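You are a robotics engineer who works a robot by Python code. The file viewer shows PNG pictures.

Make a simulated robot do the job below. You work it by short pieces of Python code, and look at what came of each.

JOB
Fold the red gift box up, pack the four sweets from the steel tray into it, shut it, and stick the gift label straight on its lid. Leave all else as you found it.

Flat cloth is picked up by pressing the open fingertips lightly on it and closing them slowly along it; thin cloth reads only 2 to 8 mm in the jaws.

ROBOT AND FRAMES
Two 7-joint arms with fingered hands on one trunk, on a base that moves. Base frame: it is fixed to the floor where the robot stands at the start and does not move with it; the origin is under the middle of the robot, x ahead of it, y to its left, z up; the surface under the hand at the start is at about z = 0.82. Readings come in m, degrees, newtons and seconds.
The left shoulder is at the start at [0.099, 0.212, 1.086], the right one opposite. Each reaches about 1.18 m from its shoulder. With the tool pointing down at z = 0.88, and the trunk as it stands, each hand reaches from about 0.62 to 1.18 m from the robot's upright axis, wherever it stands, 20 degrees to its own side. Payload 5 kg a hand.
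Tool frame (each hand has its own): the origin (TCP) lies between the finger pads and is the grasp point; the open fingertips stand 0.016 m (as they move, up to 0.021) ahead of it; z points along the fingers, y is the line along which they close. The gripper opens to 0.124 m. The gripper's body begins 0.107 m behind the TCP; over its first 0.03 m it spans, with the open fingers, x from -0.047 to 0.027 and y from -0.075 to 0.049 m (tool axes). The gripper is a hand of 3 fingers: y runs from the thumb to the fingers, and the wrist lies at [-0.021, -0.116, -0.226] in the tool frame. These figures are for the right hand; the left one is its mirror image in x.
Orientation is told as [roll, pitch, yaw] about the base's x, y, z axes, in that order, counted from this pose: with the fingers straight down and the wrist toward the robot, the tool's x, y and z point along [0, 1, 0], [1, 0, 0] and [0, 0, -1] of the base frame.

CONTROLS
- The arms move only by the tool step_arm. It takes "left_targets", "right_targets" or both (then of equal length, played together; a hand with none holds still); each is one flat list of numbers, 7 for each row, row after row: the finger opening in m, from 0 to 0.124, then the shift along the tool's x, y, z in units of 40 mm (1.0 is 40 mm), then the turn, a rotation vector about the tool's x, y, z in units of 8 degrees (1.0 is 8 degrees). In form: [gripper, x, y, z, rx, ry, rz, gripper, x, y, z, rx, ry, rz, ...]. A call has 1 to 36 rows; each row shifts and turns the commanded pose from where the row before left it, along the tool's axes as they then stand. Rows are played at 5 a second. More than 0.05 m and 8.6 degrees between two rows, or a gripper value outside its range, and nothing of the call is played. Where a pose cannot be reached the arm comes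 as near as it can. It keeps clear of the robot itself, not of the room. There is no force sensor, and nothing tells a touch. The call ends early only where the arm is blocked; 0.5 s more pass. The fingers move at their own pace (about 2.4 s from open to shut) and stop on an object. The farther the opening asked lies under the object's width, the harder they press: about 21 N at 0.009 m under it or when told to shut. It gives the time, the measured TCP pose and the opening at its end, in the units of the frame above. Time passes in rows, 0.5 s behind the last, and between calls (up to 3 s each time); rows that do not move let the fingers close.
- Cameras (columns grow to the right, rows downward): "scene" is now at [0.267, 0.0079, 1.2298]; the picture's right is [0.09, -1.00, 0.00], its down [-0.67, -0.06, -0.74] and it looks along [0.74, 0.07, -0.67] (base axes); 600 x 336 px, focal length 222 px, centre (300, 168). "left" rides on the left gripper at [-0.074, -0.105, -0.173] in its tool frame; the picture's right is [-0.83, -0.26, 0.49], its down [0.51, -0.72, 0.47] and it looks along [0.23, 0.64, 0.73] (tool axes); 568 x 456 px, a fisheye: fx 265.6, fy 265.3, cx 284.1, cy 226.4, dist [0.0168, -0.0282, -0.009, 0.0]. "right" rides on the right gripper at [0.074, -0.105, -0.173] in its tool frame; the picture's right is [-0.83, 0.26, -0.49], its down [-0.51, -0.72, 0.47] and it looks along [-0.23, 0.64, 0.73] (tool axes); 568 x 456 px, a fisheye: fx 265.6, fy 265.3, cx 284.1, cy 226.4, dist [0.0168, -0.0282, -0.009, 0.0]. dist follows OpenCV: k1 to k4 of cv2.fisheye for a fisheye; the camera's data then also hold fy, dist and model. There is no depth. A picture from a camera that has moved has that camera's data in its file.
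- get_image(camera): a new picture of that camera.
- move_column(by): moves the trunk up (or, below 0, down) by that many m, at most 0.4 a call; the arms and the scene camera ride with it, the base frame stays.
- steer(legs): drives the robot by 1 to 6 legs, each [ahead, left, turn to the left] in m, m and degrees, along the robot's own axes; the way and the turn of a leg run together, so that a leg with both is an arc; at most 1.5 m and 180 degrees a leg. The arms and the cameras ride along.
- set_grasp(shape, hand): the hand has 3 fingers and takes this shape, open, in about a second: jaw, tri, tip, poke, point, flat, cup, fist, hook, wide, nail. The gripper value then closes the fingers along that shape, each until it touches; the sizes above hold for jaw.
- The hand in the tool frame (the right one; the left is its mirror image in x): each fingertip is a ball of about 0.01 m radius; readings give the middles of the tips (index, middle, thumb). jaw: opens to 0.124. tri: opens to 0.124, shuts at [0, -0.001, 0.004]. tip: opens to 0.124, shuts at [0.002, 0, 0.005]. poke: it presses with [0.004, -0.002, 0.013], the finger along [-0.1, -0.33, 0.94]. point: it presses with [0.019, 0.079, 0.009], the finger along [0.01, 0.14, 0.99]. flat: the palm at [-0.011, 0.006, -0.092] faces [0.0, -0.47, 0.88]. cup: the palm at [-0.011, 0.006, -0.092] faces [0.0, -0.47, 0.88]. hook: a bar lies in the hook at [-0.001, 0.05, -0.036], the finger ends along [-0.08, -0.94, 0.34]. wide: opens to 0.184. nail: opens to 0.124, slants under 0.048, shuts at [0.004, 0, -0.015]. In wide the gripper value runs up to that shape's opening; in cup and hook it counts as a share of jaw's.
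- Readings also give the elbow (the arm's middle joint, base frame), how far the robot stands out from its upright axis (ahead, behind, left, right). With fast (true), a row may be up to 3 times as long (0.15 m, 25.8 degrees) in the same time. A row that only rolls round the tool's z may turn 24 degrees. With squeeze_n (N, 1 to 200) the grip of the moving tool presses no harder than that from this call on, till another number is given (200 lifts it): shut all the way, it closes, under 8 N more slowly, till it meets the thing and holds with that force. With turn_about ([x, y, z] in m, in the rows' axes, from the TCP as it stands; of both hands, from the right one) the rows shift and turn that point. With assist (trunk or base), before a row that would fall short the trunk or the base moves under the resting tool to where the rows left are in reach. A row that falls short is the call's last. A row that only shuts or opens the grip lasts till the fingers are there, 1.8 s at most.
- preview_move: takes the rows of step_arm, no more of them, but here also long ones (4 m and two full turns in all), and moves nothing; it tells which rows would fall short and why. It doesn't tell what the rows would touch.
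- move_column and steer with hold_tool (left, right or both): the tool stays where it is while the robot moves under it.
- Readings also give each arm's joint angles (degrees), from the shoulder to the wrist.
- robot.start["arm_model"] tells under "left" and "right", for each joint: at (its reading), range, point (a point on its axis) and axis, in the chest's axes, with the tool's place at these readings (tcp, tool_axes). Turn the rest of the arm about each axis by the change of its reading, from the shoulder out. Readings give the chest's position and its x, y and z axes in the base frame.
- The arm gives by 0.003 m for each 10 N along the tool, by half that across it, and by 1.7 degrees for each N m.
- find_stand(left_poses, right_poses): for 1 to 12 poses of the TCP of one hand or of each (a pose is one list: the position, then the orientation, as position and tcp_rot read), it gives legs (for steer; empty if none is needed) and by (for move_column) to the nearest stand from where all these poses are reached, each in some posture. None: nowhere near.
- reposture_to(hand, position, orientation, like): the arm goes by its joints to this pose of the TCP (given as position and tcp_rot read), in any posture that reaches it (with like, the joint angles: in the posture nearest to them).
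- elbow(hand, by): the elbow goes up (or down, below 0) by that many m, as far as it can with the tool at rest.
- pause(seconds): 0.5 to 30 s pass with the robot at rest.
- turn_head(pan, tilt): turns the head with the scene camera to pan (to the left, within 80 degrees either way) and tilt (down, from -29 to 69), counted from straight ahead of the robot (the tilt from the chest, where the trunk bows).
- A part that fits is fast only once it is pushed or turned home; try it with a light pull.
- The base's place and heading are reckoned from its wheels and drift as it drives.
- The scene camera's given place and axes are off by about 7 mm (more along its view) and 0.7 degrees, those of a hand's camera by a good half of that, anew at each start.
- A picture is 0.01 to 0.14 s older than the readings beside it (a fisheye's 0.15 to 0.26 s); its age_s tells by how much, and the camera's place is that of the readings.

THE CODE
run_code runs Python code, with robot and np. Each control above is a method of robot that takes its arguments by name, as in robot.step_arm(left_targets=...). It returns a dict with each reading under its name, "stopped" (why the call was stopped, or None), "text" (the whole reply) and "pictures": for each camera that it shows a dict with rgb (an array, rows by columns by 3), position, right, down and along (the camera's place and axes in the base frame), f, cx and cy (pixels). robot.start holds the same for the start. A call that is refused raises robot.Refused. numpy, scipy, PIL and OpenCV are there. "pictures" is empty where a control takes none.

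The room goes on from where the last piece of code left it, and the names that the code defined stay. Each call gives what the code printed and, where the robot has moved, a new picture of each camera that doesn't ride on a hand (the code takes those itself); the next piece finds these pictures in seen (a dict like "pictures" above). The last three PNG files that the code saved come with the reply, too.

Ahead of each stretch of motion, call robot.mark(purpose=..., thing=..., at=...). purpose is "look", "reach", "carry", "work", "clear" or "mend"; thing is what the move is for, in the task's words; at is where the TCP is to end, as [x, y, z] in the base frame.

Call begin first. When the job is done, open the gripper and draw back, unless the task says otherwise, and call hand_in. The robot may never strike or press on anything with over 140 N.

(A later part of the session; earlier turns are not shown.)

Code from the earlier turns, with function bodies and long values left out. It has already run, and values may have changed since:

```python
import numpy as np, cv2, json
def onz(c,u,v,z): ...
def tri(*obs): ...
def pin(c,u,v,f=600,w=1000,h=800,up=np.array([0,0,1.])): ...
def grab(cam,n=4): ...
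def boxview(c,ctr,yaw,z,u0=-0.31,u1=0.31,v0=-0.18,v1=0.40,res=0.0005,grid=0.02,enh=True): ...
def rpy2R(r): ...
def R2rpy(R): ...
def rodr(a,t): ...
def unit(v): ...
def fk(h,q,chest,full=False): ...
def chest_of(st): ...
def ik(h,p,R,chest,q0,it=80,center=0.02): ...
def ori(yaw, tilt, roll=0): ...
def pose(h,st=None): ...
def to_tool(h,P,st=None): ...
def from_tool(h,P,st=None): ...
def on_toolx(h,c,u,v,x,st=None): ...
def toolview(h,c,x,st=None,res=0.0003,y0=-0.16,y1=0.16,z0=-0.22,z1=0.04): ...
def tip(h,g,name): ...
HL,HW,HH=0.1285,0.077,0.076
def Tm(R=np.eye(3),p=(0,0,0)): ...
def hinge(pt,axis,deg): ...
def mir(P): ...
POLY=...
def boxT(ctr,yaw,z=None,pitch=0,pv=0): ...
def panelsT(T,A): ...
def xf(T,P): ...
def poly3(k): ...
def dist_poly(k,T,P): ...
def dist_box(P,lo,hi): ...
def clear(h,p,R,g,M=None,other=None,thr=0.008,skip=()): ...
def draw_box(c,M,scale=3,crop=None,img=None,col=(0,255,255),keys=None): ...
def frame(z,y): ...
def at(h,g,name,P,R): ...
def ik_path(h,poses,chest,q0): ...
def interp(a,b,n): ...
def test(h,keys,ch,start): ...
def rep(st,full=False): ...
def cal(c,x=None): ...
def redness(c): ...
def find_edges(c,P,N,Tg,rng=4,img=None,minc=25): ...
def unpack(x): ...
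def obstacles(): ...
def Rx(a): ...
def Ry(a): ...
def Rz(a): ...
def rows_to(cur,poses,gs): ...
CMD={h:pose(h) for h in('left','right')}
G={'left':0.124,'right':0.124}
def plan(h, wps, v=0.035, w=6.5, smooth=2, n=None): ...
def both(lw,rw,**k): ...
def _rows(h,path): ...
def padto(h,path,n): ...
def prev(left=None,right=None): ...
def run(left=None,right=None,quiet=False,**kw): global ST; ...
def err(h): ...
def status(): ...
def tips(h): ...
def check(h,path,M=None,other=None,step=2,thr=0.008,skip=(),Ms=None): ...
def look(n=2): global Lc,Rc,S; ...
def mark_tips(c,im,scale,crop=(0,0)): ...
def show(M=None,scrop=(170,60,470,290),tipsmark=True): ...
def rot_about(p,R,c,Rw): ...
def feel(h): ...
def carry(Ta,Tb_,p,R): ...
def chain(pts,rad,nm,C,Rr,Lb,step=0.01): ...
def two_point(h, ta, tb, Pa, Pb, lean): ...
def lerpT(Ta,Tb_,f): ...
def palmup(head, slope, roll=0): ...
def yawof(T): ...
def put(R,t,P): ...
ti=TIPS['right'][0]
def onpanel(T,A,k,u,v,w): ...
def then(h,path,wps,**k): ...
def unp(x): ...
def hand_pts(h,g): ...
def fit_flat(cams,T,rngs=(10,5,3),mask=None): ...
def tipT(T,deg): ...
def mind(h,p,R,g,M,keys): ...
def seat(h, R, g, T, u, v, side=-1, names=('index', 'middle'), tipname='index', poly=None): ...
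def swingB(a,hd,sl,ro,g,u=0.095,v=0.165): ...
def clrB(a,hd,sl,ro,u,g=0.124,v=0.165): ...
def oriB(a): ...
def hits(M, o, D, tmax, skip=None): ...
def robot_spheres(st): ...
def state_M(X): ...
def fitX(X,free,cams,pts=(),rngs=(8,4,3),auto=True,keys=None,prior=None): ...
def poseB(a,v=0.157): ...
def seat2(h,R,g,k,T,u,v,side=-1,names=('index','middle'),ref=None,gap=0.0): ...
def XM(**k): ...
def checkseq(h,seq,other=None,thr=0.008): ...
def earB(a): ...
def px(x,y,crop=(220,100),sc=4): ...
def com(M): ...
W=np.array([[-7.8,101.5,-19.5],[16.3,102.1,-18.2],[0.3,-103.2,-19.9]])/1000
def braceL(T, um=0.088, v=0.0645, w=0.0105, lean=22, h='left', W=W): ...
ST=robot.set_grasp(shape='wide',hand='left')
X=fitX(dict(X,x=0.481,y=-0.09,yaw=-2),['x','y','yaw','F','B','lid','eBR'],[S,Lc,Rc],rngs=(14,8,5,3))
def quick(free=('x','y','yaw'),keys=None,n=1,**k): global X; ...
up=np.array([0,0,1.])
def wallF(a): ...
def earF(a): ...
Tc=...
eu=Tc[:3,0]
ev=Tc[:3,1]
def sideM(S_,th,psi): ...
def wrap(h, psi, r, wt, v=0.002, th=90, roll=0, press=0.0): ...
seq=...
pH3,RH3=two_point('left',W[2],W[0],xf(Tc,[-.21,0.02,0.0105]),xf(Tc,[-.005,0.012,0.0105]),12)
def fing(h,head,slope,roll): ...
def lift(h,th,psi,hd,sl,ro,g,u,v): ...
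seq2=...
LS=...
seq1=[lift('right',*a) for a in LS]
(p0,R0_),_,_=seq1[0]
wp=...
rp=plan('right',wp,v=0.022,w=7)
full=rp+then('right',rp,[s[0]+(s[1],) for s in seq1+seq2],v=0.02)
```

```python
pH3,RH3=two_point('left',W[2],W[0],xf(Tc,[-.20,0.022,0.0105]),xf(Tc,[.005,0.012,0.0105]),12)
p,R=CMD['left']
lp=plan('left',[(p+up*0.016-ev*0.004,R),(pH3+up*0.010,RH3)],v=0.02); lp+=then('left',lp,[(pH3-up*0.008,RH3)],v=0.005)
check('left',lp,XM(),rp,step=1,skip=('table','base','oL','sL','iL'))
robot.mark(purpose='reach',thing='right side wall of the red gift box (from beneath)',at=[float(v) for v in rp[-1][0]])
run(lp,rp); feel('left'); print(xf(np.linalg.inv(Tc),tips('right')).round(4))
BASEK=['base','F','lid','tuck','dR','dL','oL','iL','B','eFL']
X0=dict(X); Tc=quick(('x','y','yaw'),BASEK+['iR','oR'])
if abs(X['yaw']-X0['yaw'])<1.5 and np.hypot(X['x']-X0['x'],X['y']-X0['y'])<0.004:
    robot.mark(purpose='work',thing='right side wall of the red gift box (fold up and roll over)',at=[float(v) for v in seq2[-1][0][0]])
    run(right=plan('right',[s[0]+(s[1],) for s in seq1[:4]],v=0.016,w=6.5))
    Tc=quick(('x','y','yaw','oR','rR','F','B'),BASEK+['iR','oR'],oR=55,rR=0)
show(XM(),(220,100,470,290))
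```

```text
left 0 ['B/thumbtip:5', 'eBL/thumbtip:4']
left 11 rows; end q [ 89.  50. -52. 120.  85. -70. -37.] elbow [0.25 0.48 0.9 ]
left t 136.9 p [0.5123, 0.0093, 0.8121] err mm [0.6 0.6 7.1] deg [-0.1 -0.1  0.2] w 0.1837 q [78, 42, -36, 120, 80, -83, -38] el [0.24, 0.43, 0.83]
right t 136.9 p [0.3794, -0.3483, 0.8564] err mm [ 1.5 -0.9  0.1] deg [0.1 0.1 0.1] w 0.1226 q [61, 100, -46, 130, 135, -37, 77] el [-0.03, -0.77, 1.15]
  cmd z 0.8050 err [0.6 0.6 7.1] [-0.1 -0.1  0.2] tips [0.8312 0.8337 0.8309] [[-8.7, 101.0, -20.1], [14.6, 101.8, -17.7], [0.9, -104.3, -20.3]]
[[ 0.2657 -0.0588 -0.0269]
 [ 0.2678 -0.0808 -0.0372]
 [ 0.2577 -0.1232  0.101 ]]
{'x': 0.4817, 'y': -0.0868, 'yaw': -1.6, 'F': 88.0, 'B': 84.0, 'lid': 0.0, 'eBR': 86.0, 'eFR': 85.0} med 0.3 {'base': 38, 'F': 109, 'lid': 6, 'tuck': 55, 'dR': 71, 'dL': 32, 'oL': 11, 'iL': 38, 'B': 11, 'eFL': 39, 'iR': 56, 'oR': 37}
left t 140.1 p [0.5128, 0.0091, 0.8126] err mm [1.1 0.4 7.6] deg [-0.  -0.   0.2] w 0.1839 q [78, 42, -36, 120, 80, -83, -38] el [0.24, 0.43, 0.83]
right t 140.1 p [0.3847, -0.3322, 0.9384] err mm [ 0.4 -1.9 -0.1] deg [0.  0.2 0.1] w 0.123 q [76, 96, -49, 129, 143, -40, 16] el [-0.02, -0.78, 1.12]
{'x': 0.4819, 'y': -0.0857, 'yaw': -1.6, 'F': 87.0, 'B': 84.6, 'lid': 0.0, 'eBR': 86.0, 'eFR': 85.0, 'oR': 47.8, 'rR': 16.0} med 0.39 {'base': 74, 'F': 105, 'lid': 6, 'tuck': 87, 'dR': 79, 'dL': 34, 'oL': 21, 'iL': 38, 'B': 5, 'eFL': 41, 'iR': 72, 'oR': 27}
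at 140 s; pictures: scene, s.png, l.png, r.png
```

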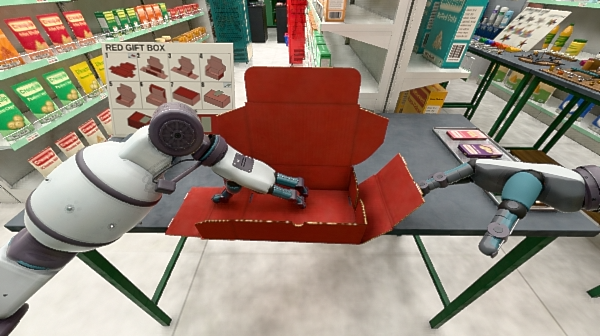

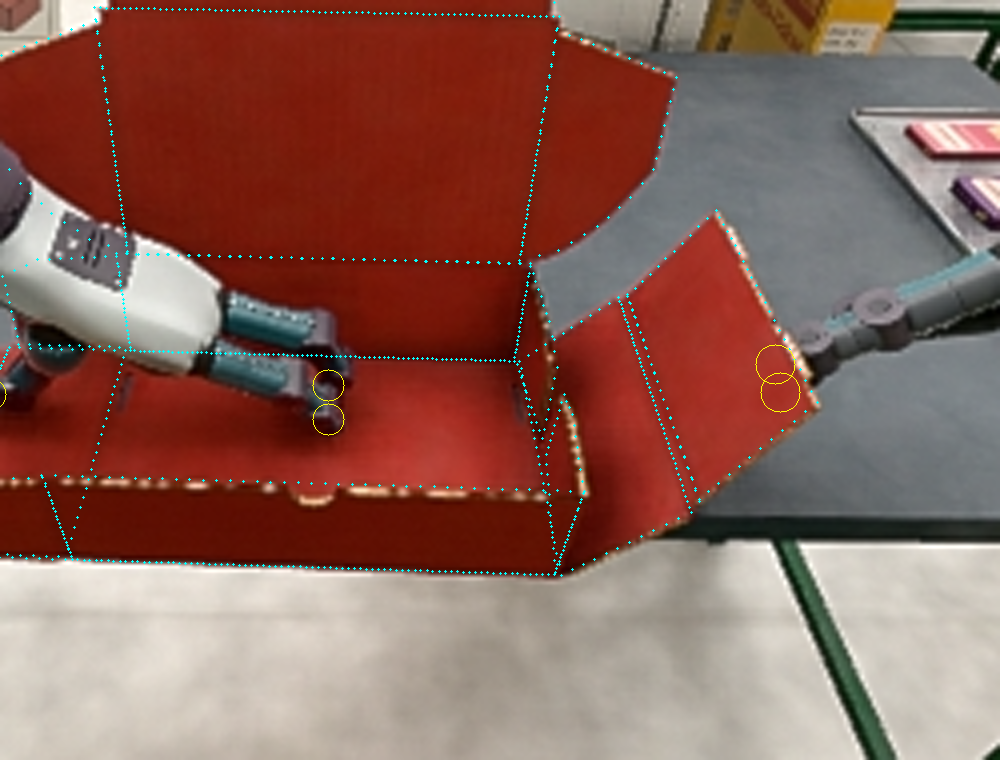

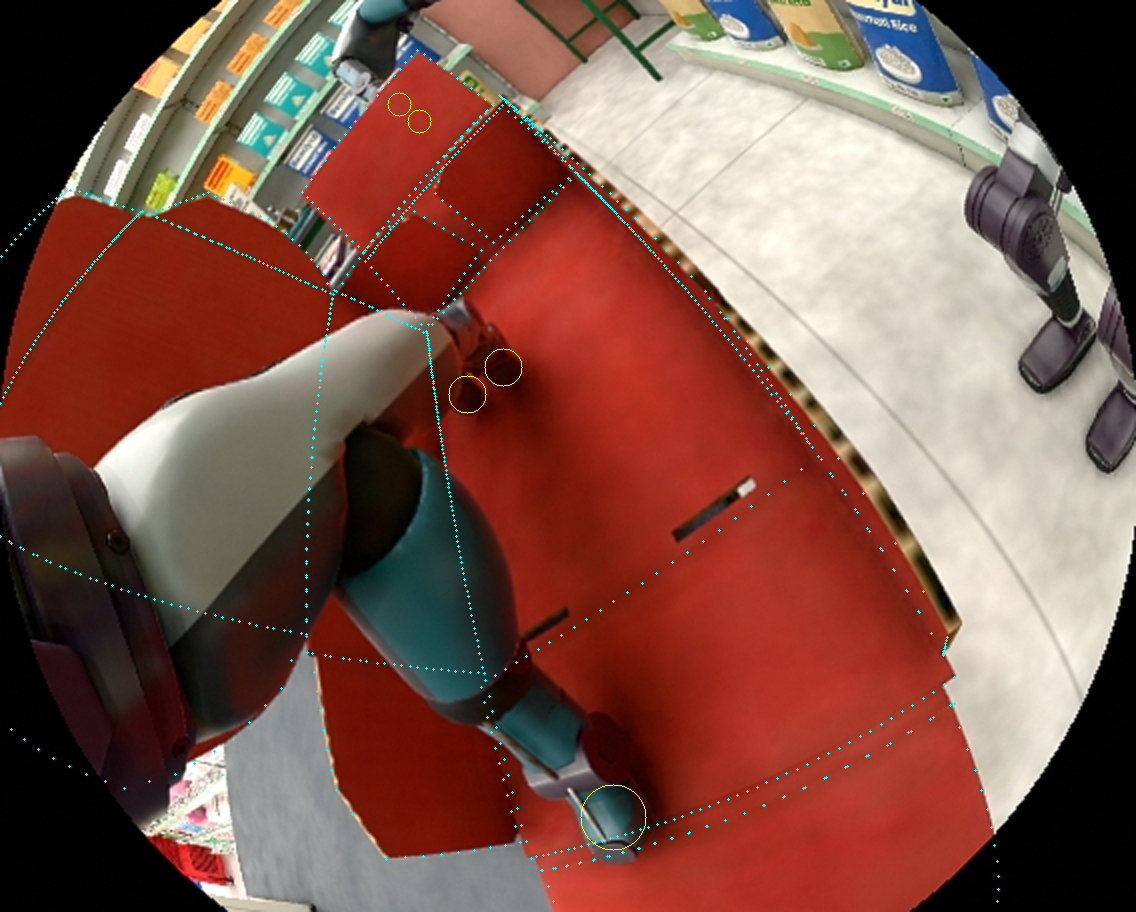

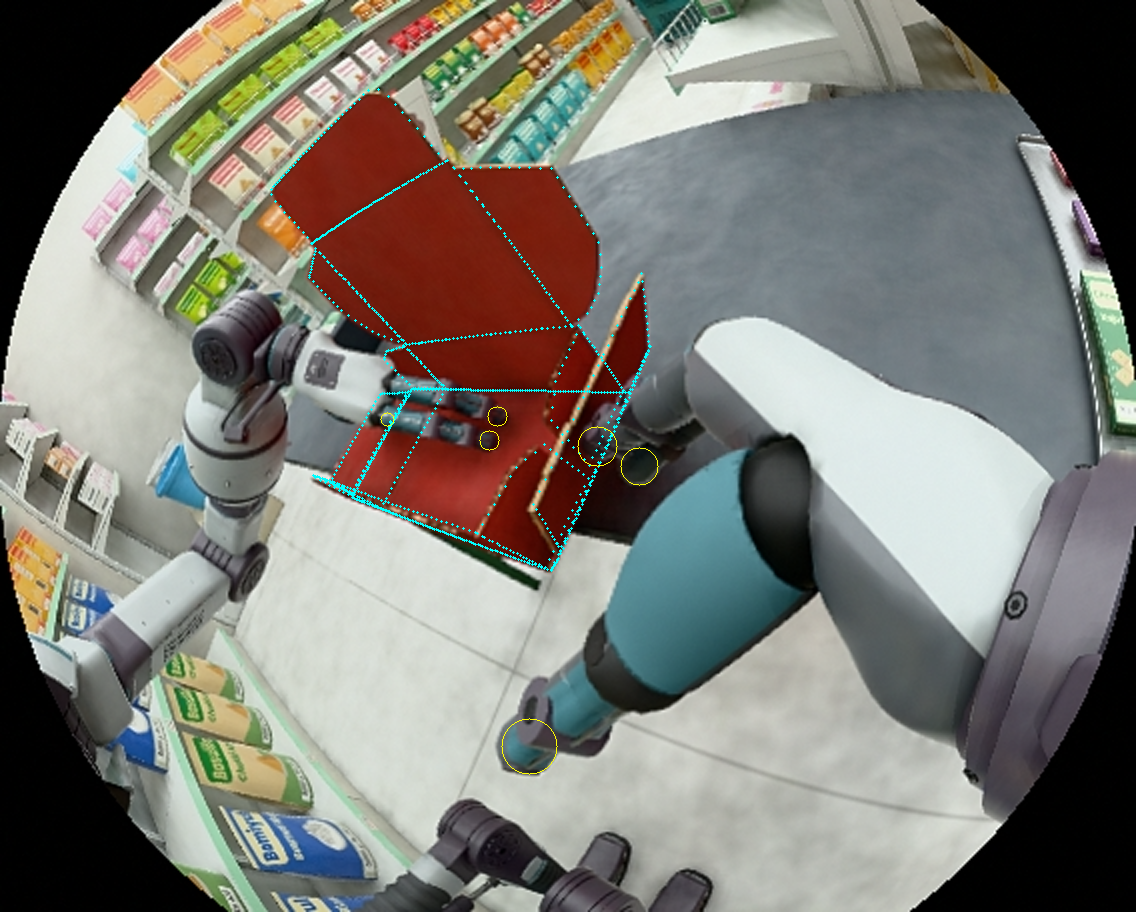

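```python
import inspect
look(3); show(XM()); status()
print(POLY)
```

```text
left t 140.1 p [0.5128, 0.0091, 0.8126] err mm [1.1 0.4 7.6] deg [-0.  -0.   0.2] w 0.1839 q [78, 42, -36, 120, 80, -83, -38] el [0.24, 0.43, 0.83]
right t 140.1 p [0.3847, -0.3322, 0.9384] err mm [ 0.4 -1.9 -0.1] deg [0.  0.2 0.1] w 0.123 q [76, 96, -49, 129, 143, -40, 16] el [-0.02, -0.78, 1.12]
{'base': [(-0.1285, -0.077), (0.1285, -0.077), (0.1285, 0.077), (-0.1285, 0.077)], 'F': [(-0.125, -0.077), (-0.125, -0.153), (0.125, -0.153), (0.125, -0.077)], 'B': [(-0.125, 0.077), (-0.125, 0.153), (0.125, 0.153), (0.125, 0.077)], 'lid': [(-0.118, 0.153), (-0.118, 0.303), (0.118, 0.303), (0.118, 0.153)], 'tuck': [(-0.115, 0.303), (-0.112, 0.36), (-0.108, 0.368), (-0.1, 0.372), (0.1, 0.372), (0.108, 0.368), (0.112, 0.36), (0.115, 0.303)], 'eBR': [(0.125, 0.08), (0.198, 0.08), (0.198, 0.134), (0.174, 0.147), (0.125, 0.151)], 'oR': [(0.1285, -0.077), (0.205, -0.077), (0.205, 0.077), (0.1285, 0.077)], 'sR': [(0.205, -0.074), (0.211, -0.074), (0.211, 0.074), (0.205, 0.074)], 'iR': [(0.211, -0.073), (0.285, -0.07), (0.285, 0.07), (0.211, 0.073)], 'dR': [(0.118, 0.155), (0.14, 0.163), (0.16, 0.18), (0.175, 0.2), (0.184, 0.218), (0.184, 0.272), (0.118, 0.296)], 'eFR': [(0.125, -0.08), (0.198, -0.08), (0.198, -0.134), (0.174, -0.147), (0.125, -0.151)], 'eBL': [(-0.125, 0.08), (-0.198, 0.08), (-0.198, 0.134), (-0.174, 0.147), (-0.125, 0.151)], 'eFL': [(-0.125, -0.08), (-0.198, -0.08), (-0.198, -0.134), (-0.174, -0.147), (-0.125, -0.151)], 'oL': [(-0.1285, -0.077), (-0.205, -0.077), (-0.205, 0.077), (-0.1285, 0.077)], 'sL': [(-0.205, -0.074), (-0.211, -0.074), (-0.211, 0.074), (-0.205, 0.074)], 'iL': [(-0.211, -0.073), (-0.285, -0.07), (-0.285, 0.07), (-0.211, 0.073)], 'dL': [(-0.118, 0.155), (-0.14, 0.163),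 (-0.16, 0.18), (-0.175, 0.2), (-0.184, 0.218), (-0.184, 0.272), (-0.118, 0.296)]}
at 140 s; pictures: s.png, l.png, r.png
```

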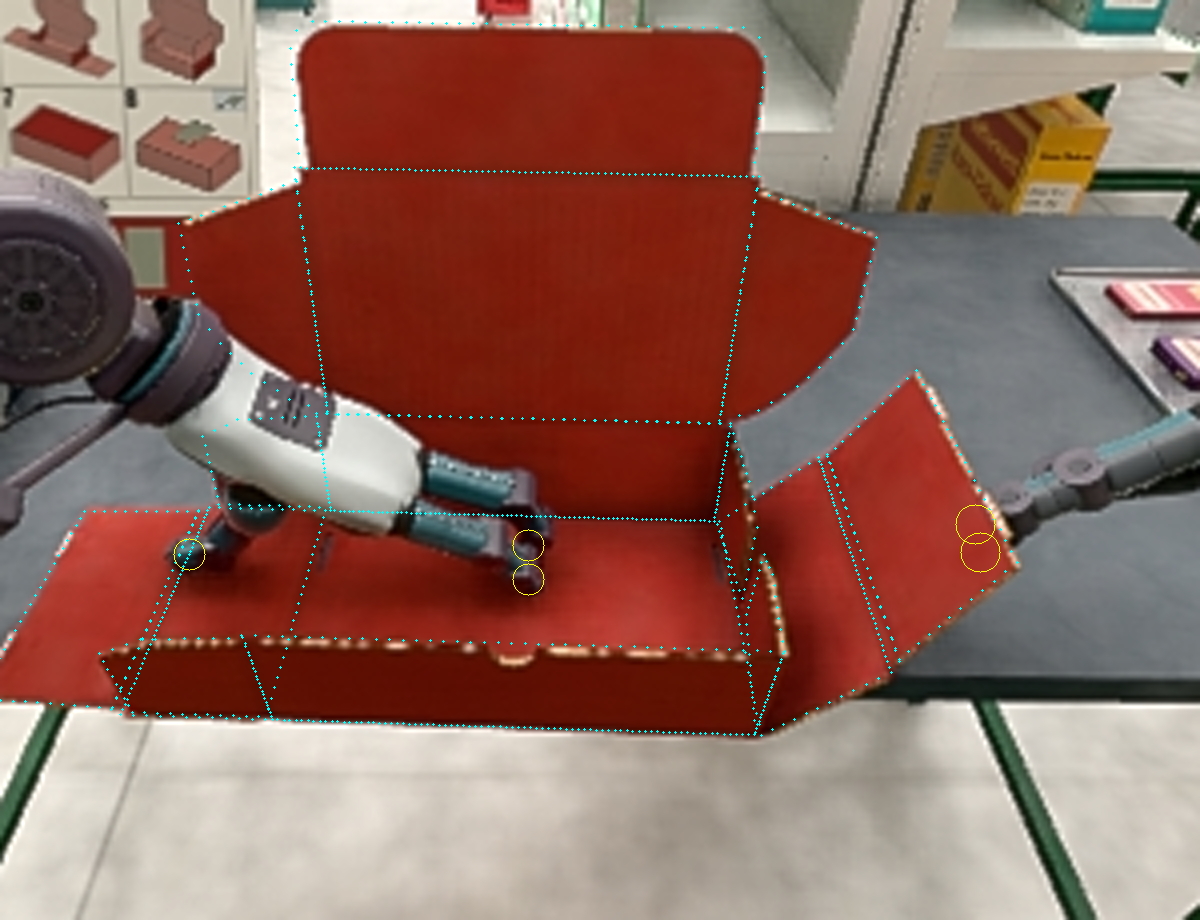

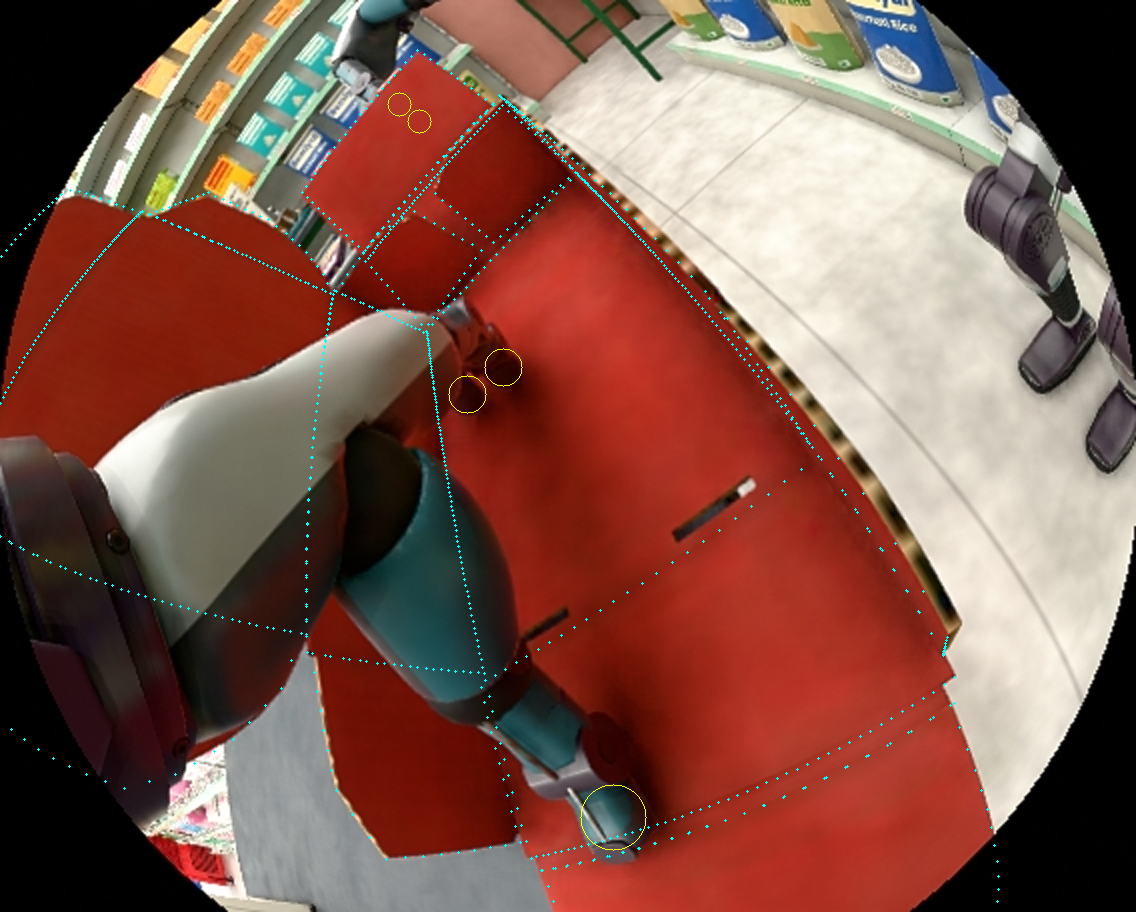

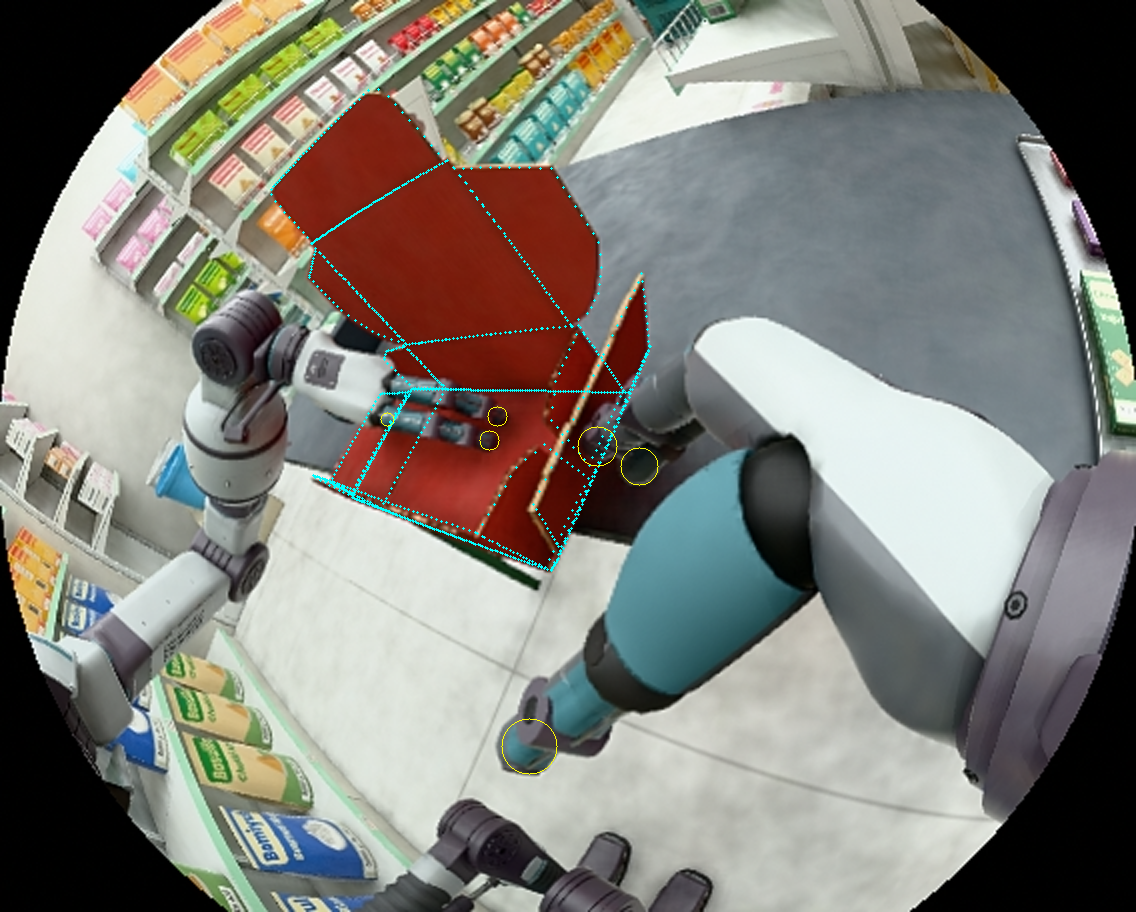

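```python
Tc=boxT([X['x'],X['y']],X['yaw']); Ti=np.linalg.inv(Tc)
seq1=[lift('right',*a) for a in LS]
WS=((75,.056,.056),(90,.056,.052),(110,.056,.048),(130,.055,.044),(150,.052,.038),(165,.05,.034),(180,.048,.03))
seq2=[wrap('right',*a) for a in WS]
def tipsbox(h,p,R,g,Ti=None):
    Ti=np.linalg.inv(boxT([X['x'],X['y']],X['yaw'])) if Ti is None else Ti
    return [ (xf(Ti,p+R@tip(h,g,n))*1000).round(0).tolist() for n in('index','middle','thumb')]
for (p,R),g,M in seq1[3:]+seq2: print(p.round(3),round(g,3),tipsbox('right',p,R,g))
print(tipsbox('right',*CMD['right'],G['right']))
checkseq('right',seq1[4:]+seq2)
pa=plan('right',[(p,R,g) for (p,R),g,M in seq1[4:]+seq2]); prev(right=pa)
```

```text
[ 0.384 -0.33   0.938] 0.124 [[218.0, -25.0, 108.0], [229.0, -26.0, 87.0], [268.0, -159.0, 132.0]]
[ 0.42  -0.31   0.932] 0.105 [[182.0, -14.0, 129.0], [192.0, -0.0, 112.0], [261.0, -105.0, 94.0]]
[ 0.454 -0.272  0.934] 0.09 [[139.0, -10.0, 140.0], [144.0, 12.0, 131.0], [228.0, -44.0, 83.0]]
[ 0.472 -0.242  0.935] 0.08 [[113.0, -10.0, 139.0], [114.0, 14.0, 137.0], [195.0, -10.0, 81.0]]
[ 0.477 -0.216  0.925] 0.075 [[89.0, -10.0, 127.0], [89.0, 14.0, 128.0], [167.0, -2.0, 73.0]]
[ 0.477 -0.195  0.906] 0.063 [[74.0, -10.0, 107.0], [74.0, 14.0, 107.0], [140.0, -2.0, 56.0]]
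[ 0.477 -0.192  0.897] 0.062 [[69.0, -10.0, 92.0], [68.0, 14.0, 93.0], [140.0, -2.0, 52.0]]
[ 0.477 -0.19   0.885] 0.056 [[67.0, -10.0, 71.0], [67.0, 14.0, 72.0], [140.0, -1.0, 48.0]]
[ 0.477 -0.193  0.874] 0.047 [[74.0, -10.0, 52.0], [74.0, 14.0, 53.0], [140.0, -2.0, 44.0]]
[ 0.477 -0.199  0.864] 0.033 [[87.0, -10.0, 39.0], [87.0, 14.0, 39.0], [140.0, -2.0, 38.0]]
[ 0.477 -0.204  0.859] 0.021 [[99.0, -10.0, 32.0], [99.0, 14.0, 32.0], [140.0, -2.0, 34.0]]
[ 0.477 -0.211  0.855] 0.009 [[111.0, -10.0, 29.0], [111.0, 14.0, 29.0], [140.0, -2.0, 30.0]]
[[218.0, -25.0, 108.0], [229.0, -26.0, 87.0], [268.0, -159.0, 132.0]]
  right 0 ['iR/indextip:0']
  right 1 ['iR/indextip:0']
  right 2 ['iR/middletip:0']
  right 3 ['iR/indextip:0']
  right 4 ['eBR/thumbtip:7', 'eFR/thumbtip:5', 'oR/thumbtip:1', 'iR/indextip:0']
  right 5 ['eBR/thumbtip:7', 'eFR/thumbtip:5', 'oR/thumbtip:1', 'iR/indextip:0']
  right 6 ['eBR/thumbtip:7', 'eFR/thumbtip:5', 'oR/thumbtip:1', 'iR/indextip:0']
  right 7 ['eBR/thumbtip:7', 'eFR/thumbtip:5', 'oR/thumbtip:0', 'iR/indextip:0']
  right 8 ['eBR/thumbtip:6', 'eFR/thumbtip:5', 'oR/thumbtip:0', 'iR/indextip:0']
  right 9 ['eBR/thumbtip:6', 'eFR/thumbtip:4', 'oR/thumbtip:0', 'iR/indextip:0']
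  right 10 ['eBR/middletip:3', 'eFR/indextip:3', 'oR/thumbtip:0', 'iR/indextip:0']
right 11 rows; end q [ 96.  54. -53. 120.  98. -76. -29.] elbow [ 0.25 -0.67  0.95]
['every row is in reach', 'right fingertips at the last pose, as now bent (base frame): [[0.471, -0.143, 0.85], [0.496, -0.139, 0.85], [0.475, -0.284, 0.855]]']
at 140 s; pictures: scene
```

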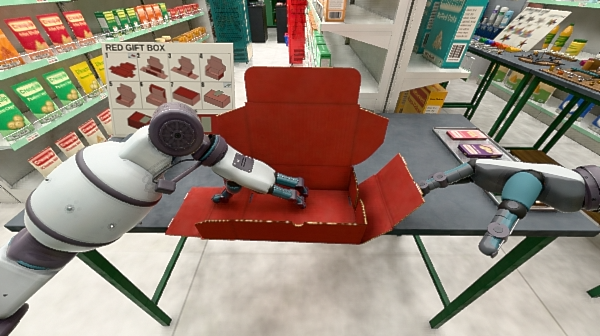

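```python
robot.mark(purpose='work',thing='right side wall of the red gift box',at=seq1[6][0][0].tolist())
pa=plan('right',[(p,R,g) for (p,R),g,M in seq1[4:7]],v=0.02,w=6.5)
print(len(pa)); run(right=pa)
Tc=quick(('x','y','yaw','oR','rR','F','B'),n=2,oR=86,rR=35,eBR=89,eFR=89); show(XM())
```

```text
15
left t 143.6 p [0.5118, 0.0082, 0.8141] err mm [ 0.1 -0.5  9.1] deg [-0.1 -0.   0.2] w 0.1838 q [78, 41, -35, 120, 80, -83, -38] el [0.24, 0.43, 0.83]
right t 143.6 p [0.4726, -0.2414, 0.9359] err mm [0.7 0.6 1.1] deg [ 0.2  0.2 -0. ] w 0.0781 q [83, 68, -43, 116, 138, -54, -55] el [0.14, -0.73, 0.97]
{'x': 0.4814, 'y': -0.0863, 'yaw': -1.7, 'F': 87.2, 'B': 84.4, 'lid': 0.0, 'eBR': 89.0, 'eFR': 89.0, 'oR': 89.5, 'rR': 27.1} med 0.37 {'base': 59, 'F': 106, 'lid': 3, 'tuck': 78, 'oR': 29, 'sR': 14, 'iR': 34, 'dR': 26, 'eFR': 18, 'eFL': 32, 'oL': 21, 'iL': 44, 'dL': 10, 'eBL': 16}
at 144 s; pictures: scene, s.png, l.png, r.png
```

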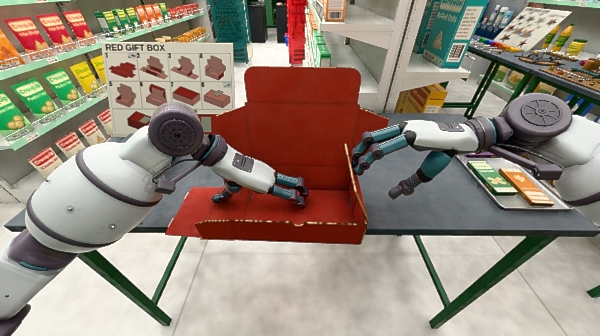

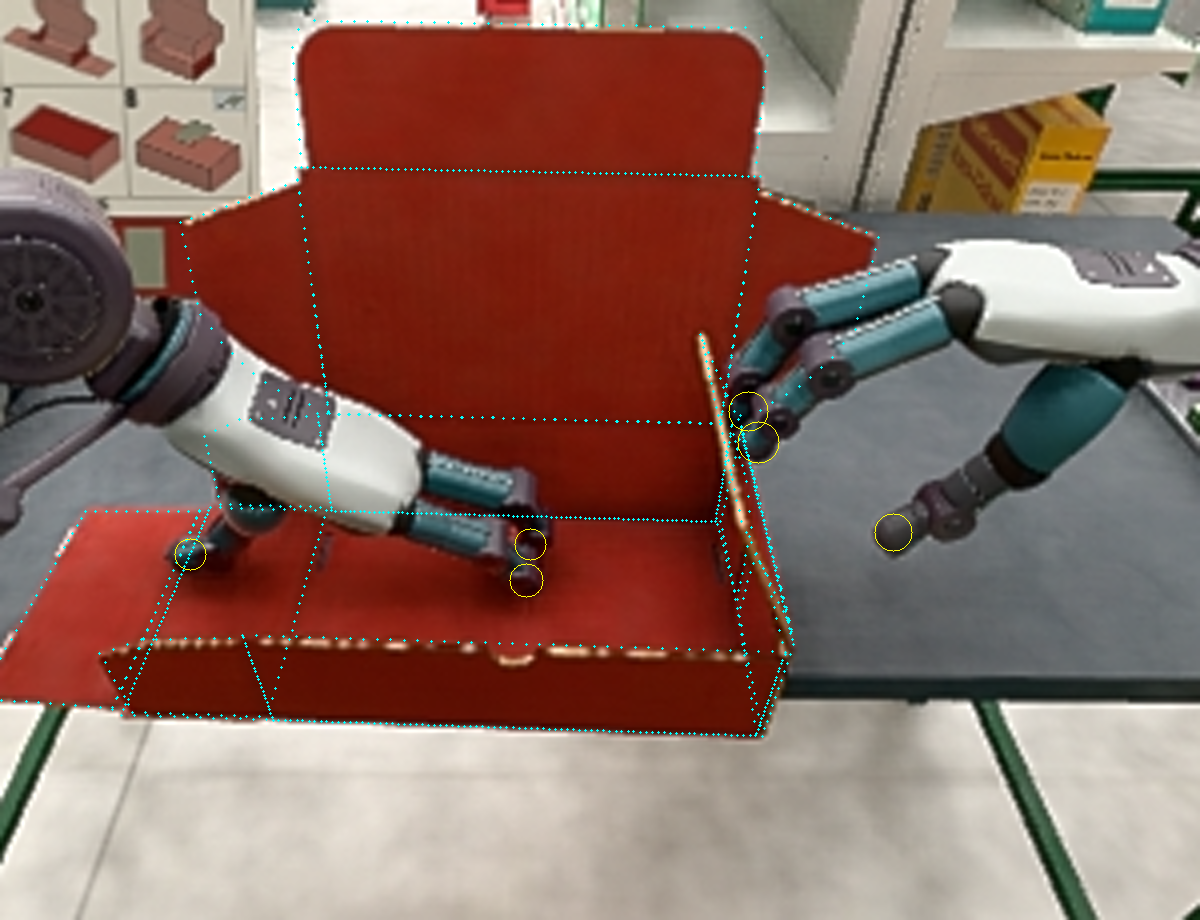

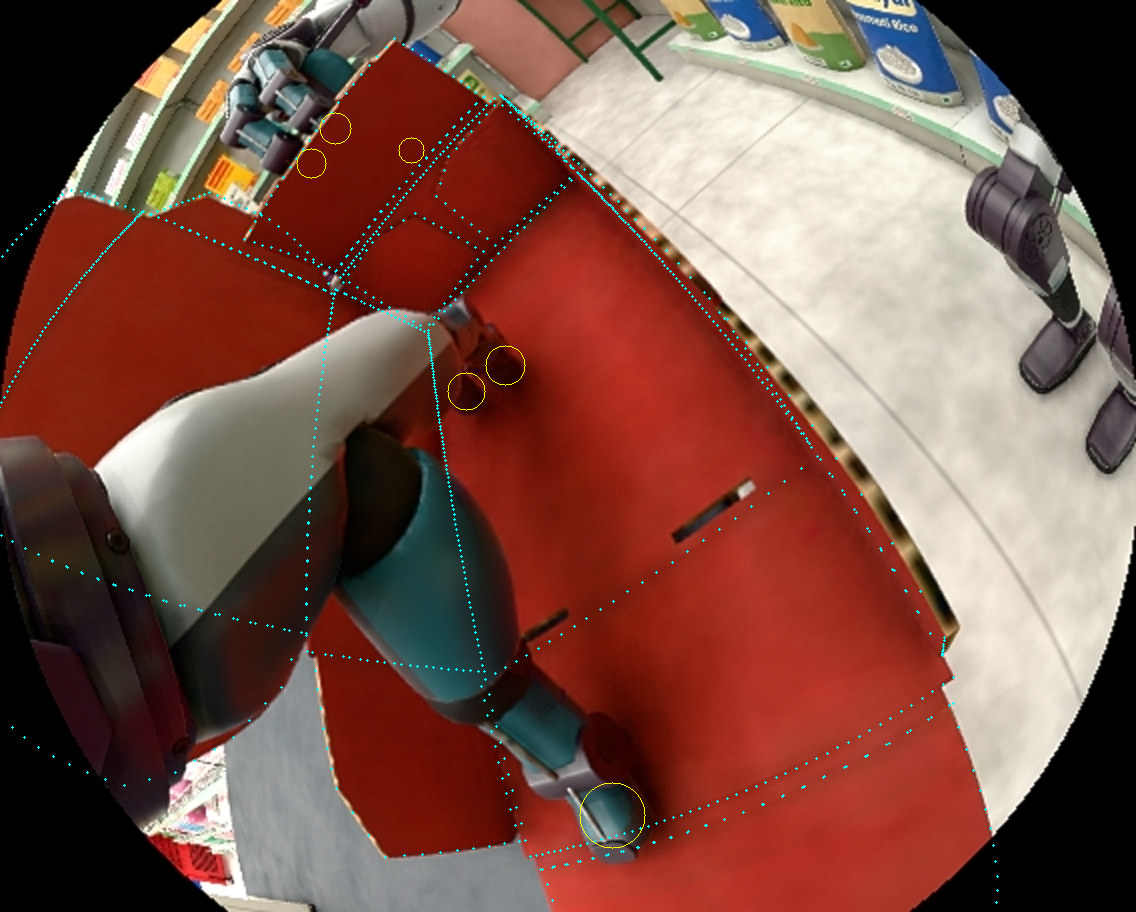

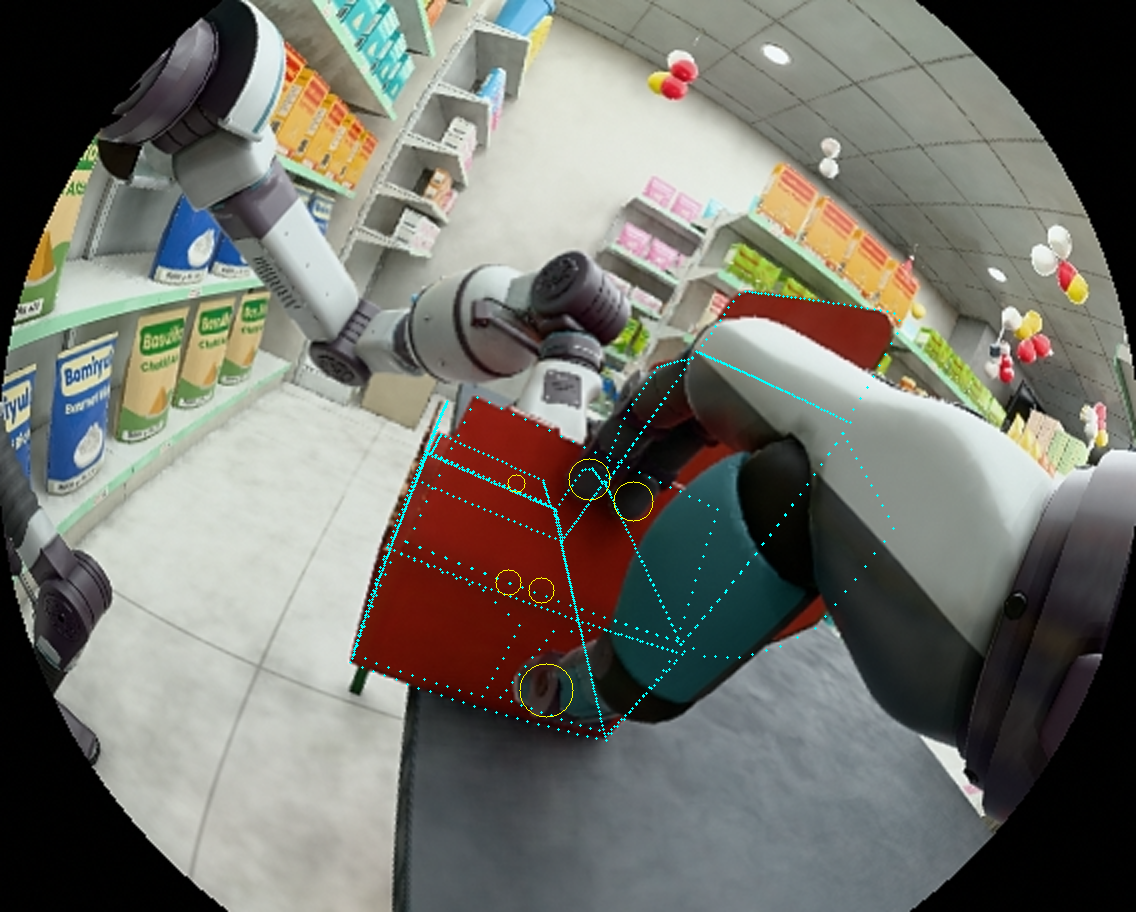

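```python
seq1=[lift('right',*a) for a in LS]; seq2=[wrap('right',*a) for a in WS]
pa=plan('right',[(p,R,g) for (p,R),g,M in seq1[7:]+seq2[:4]],v=0.015,w=6)
print(len(pa)); run(right=pa)
Tc=quick(('x','y','yaw','oR','rR','F','B'),n=2,oR=89,rR=130,eBR=89,eFR=89); show(XM())
print([(xf(np.linalg.inv(Tc),t)*1000).round(1).tolist() for t in tips('right')])
```

```text
10
left t 146.1 p [0.5113, 0.0083, 0.8142] err mm [-0.4 -0.4  9.2] deg [-0.1 -0.   0.1] w 0.1838 q [78, 41, -35, 120, 80, -83, -38] el [0.24, 0.43, 0.83]
right t 146.1 p [0.477, -0.1939, 0.8766] err mm [ 0.2 -0.6  2.7] deg [ 0.3 -0.3  0. ] w 0.0482 q [100, 58, -59, 120, 106, -64, -34] el [0.23, -0.69, 0.98]
{'x': 0.4815, 'y': -0.0867, 'yaw': -1.6, 'F': 86.4, 'B': 84.9, 'lid': 0.0, 'eBR': 89.0, 'eFR': 89.0, 'oR': 90.6, 'rR': 186.7} med 0.4 {'base': 38, 'F': 103, 'lid': 4, 'tuck': 77, 'eBR': 1, 'oR': 36, 'sR': 24, 'dR': 43, 'eFR': 18, 'eFL': 30, 'oL': 11, 'iL': 40, 'dL': 22, 'iR': 12, 'eBL': 16}
[[74.1, -9.7, 55.4], [72.5, 13.8, 56.0], [138.4, -1.4, 48.1]]
at 146 s; pictures: scene, s.png, l.png, r.png
```

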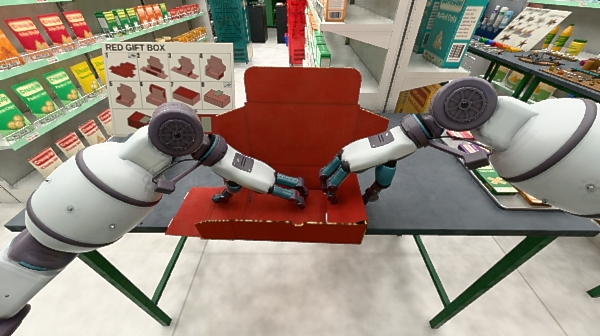

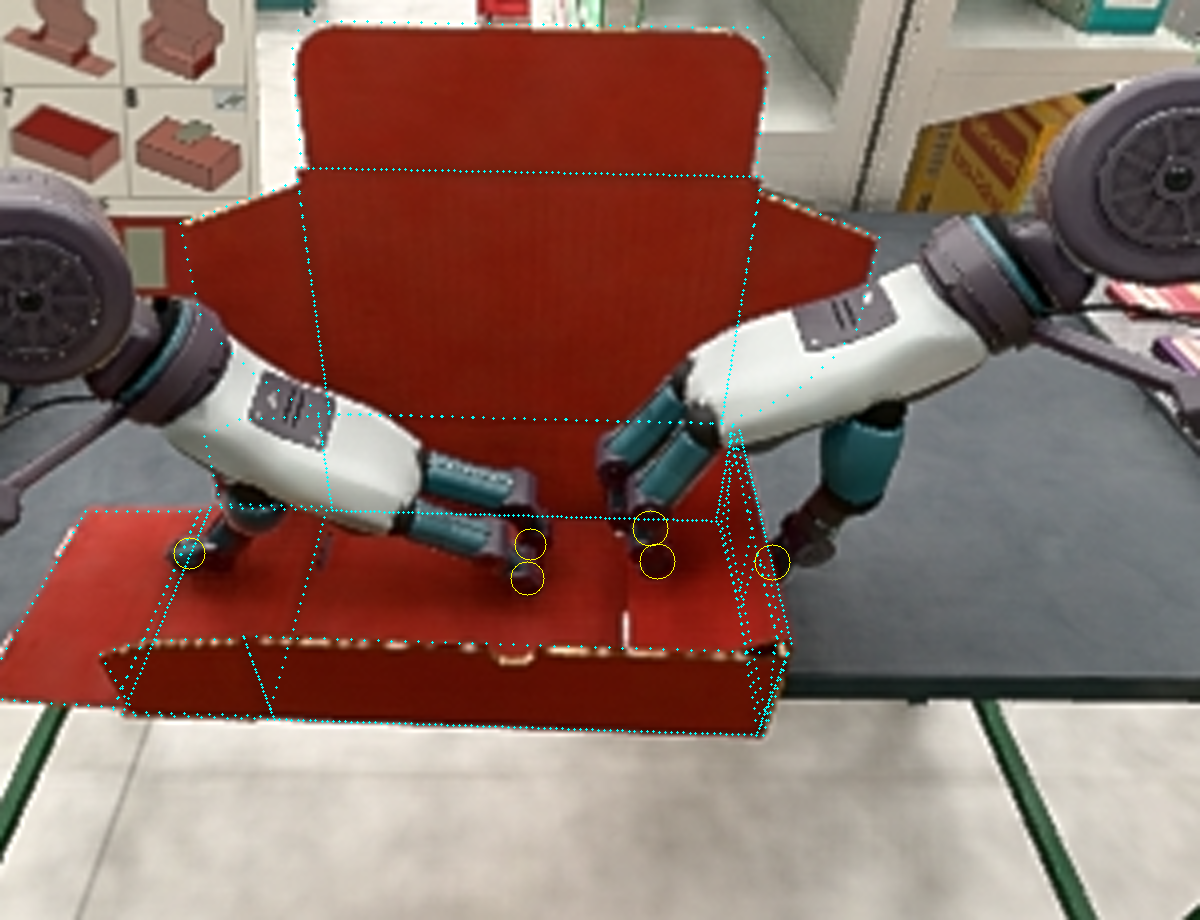

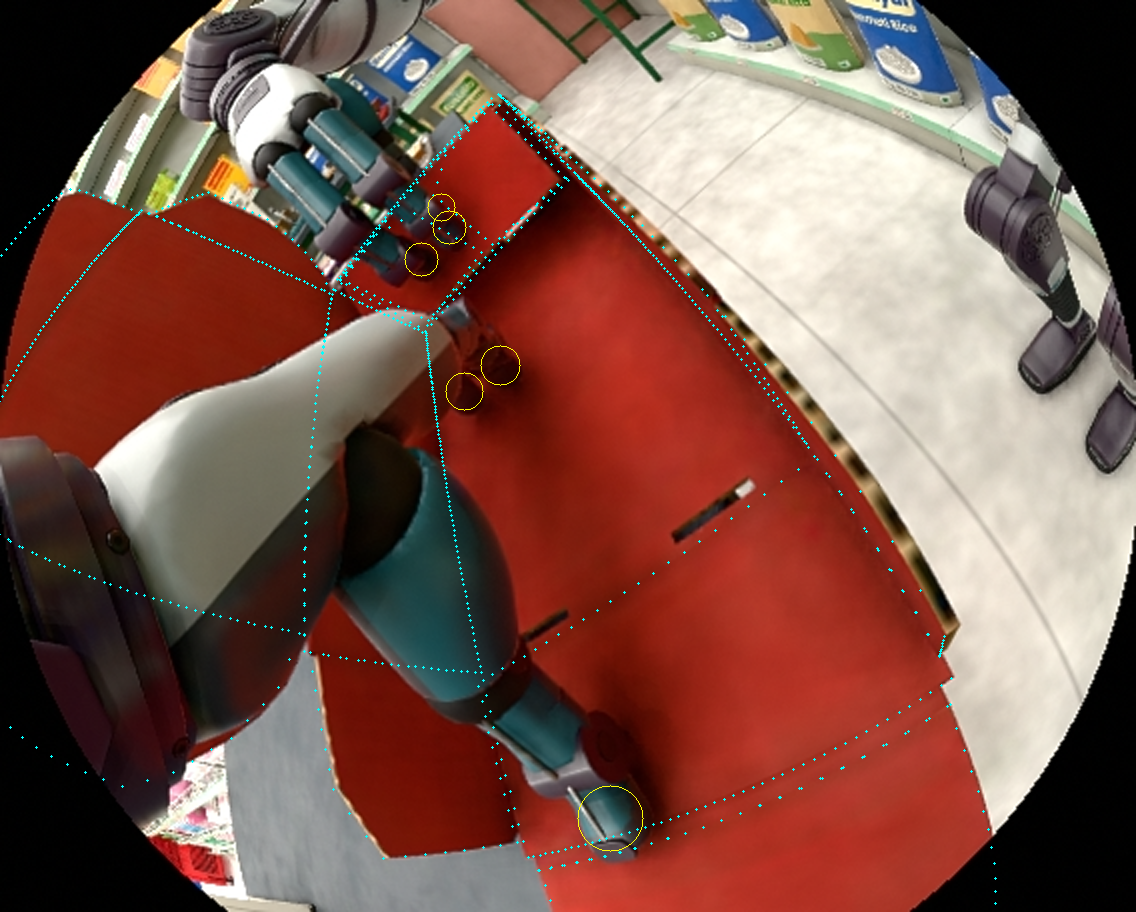

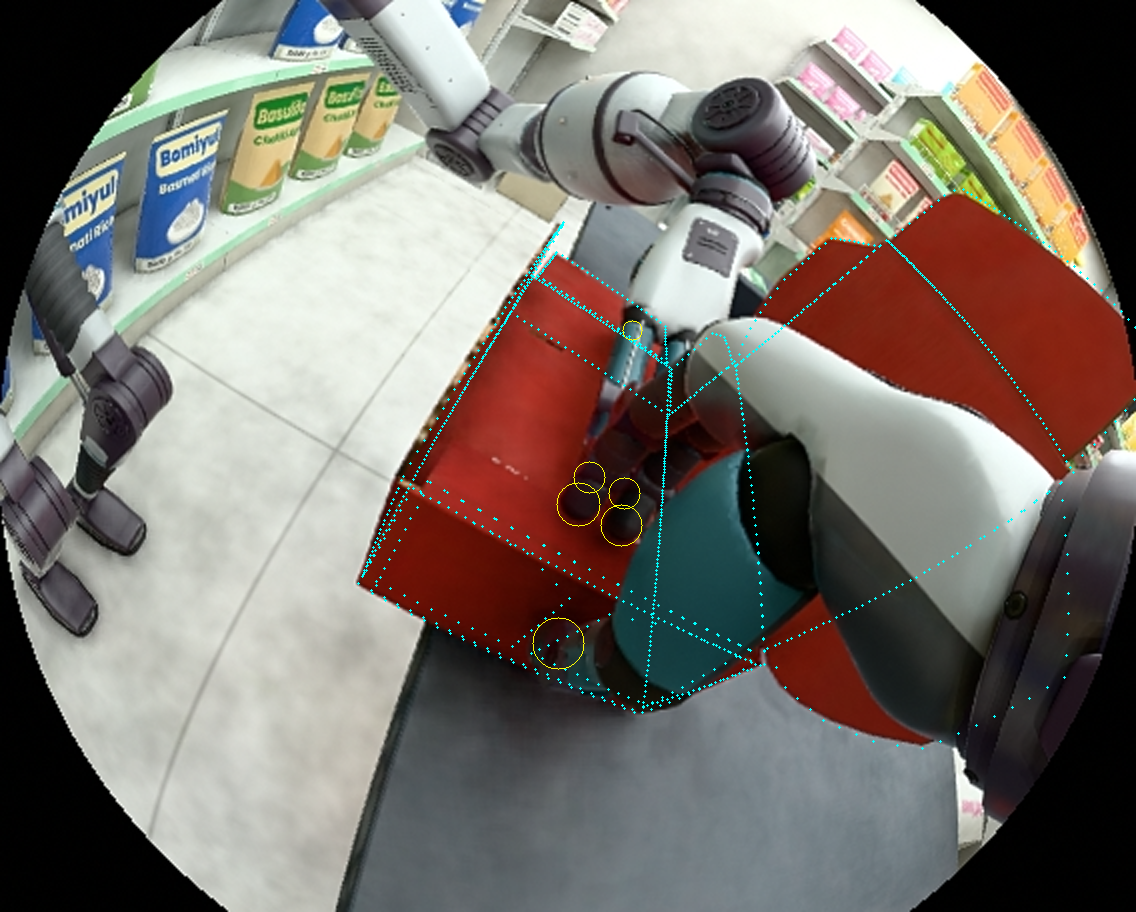

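```python
X['rR']=127; X['oR']=90
seq2=[wrap('right',*a) for a in WS]
pa=plan('right',[(p,R,g) for (p,R),g,M in seq2[4:]],v=0.012,w=6,n=7)
print(len(pa),[round(a[2],3) for a in pa]); run(right=pa+[pa[-1]])
look(2); X['rR']=178; show(XM())
print([(xf(np.linalg.inv(Tc),t)*1000).round(1).tolist() for t in tips('right')])
```

```text
7 [np.float64(0.04), np.float64(0.034), np.float64(0.028), np.float64(0.021), np.float64(0.015), np.float64(0.009), np.float64(0.009)]
left t 148.2 p [0.5114, 0.0083, 0.8141] err mm [-0.3 -0.4  9.1] deg [-0.2 -0.   0.1] w 0.1839 q [78, 41, -35, 120, 80, -83, -38] el [0.24, 0.43, 0.83]
right t 148.2 p [0.4778, -0.2127, 0.8556] err mm [ 1.4 -0.9  0.7] deg [ 0.2 -0.2 -0.2] w 0.0367 q [103, 57, -62, 120, 100, -71, -30] el [0.25, -0.68, 0.99]
[[98.2, -8.1, 29.8], [97.7, 16.1, 31.0], [149.5, -0.9, 32.4]]
at 149 s; pictures: scene, s.png, l.png, r.png
```

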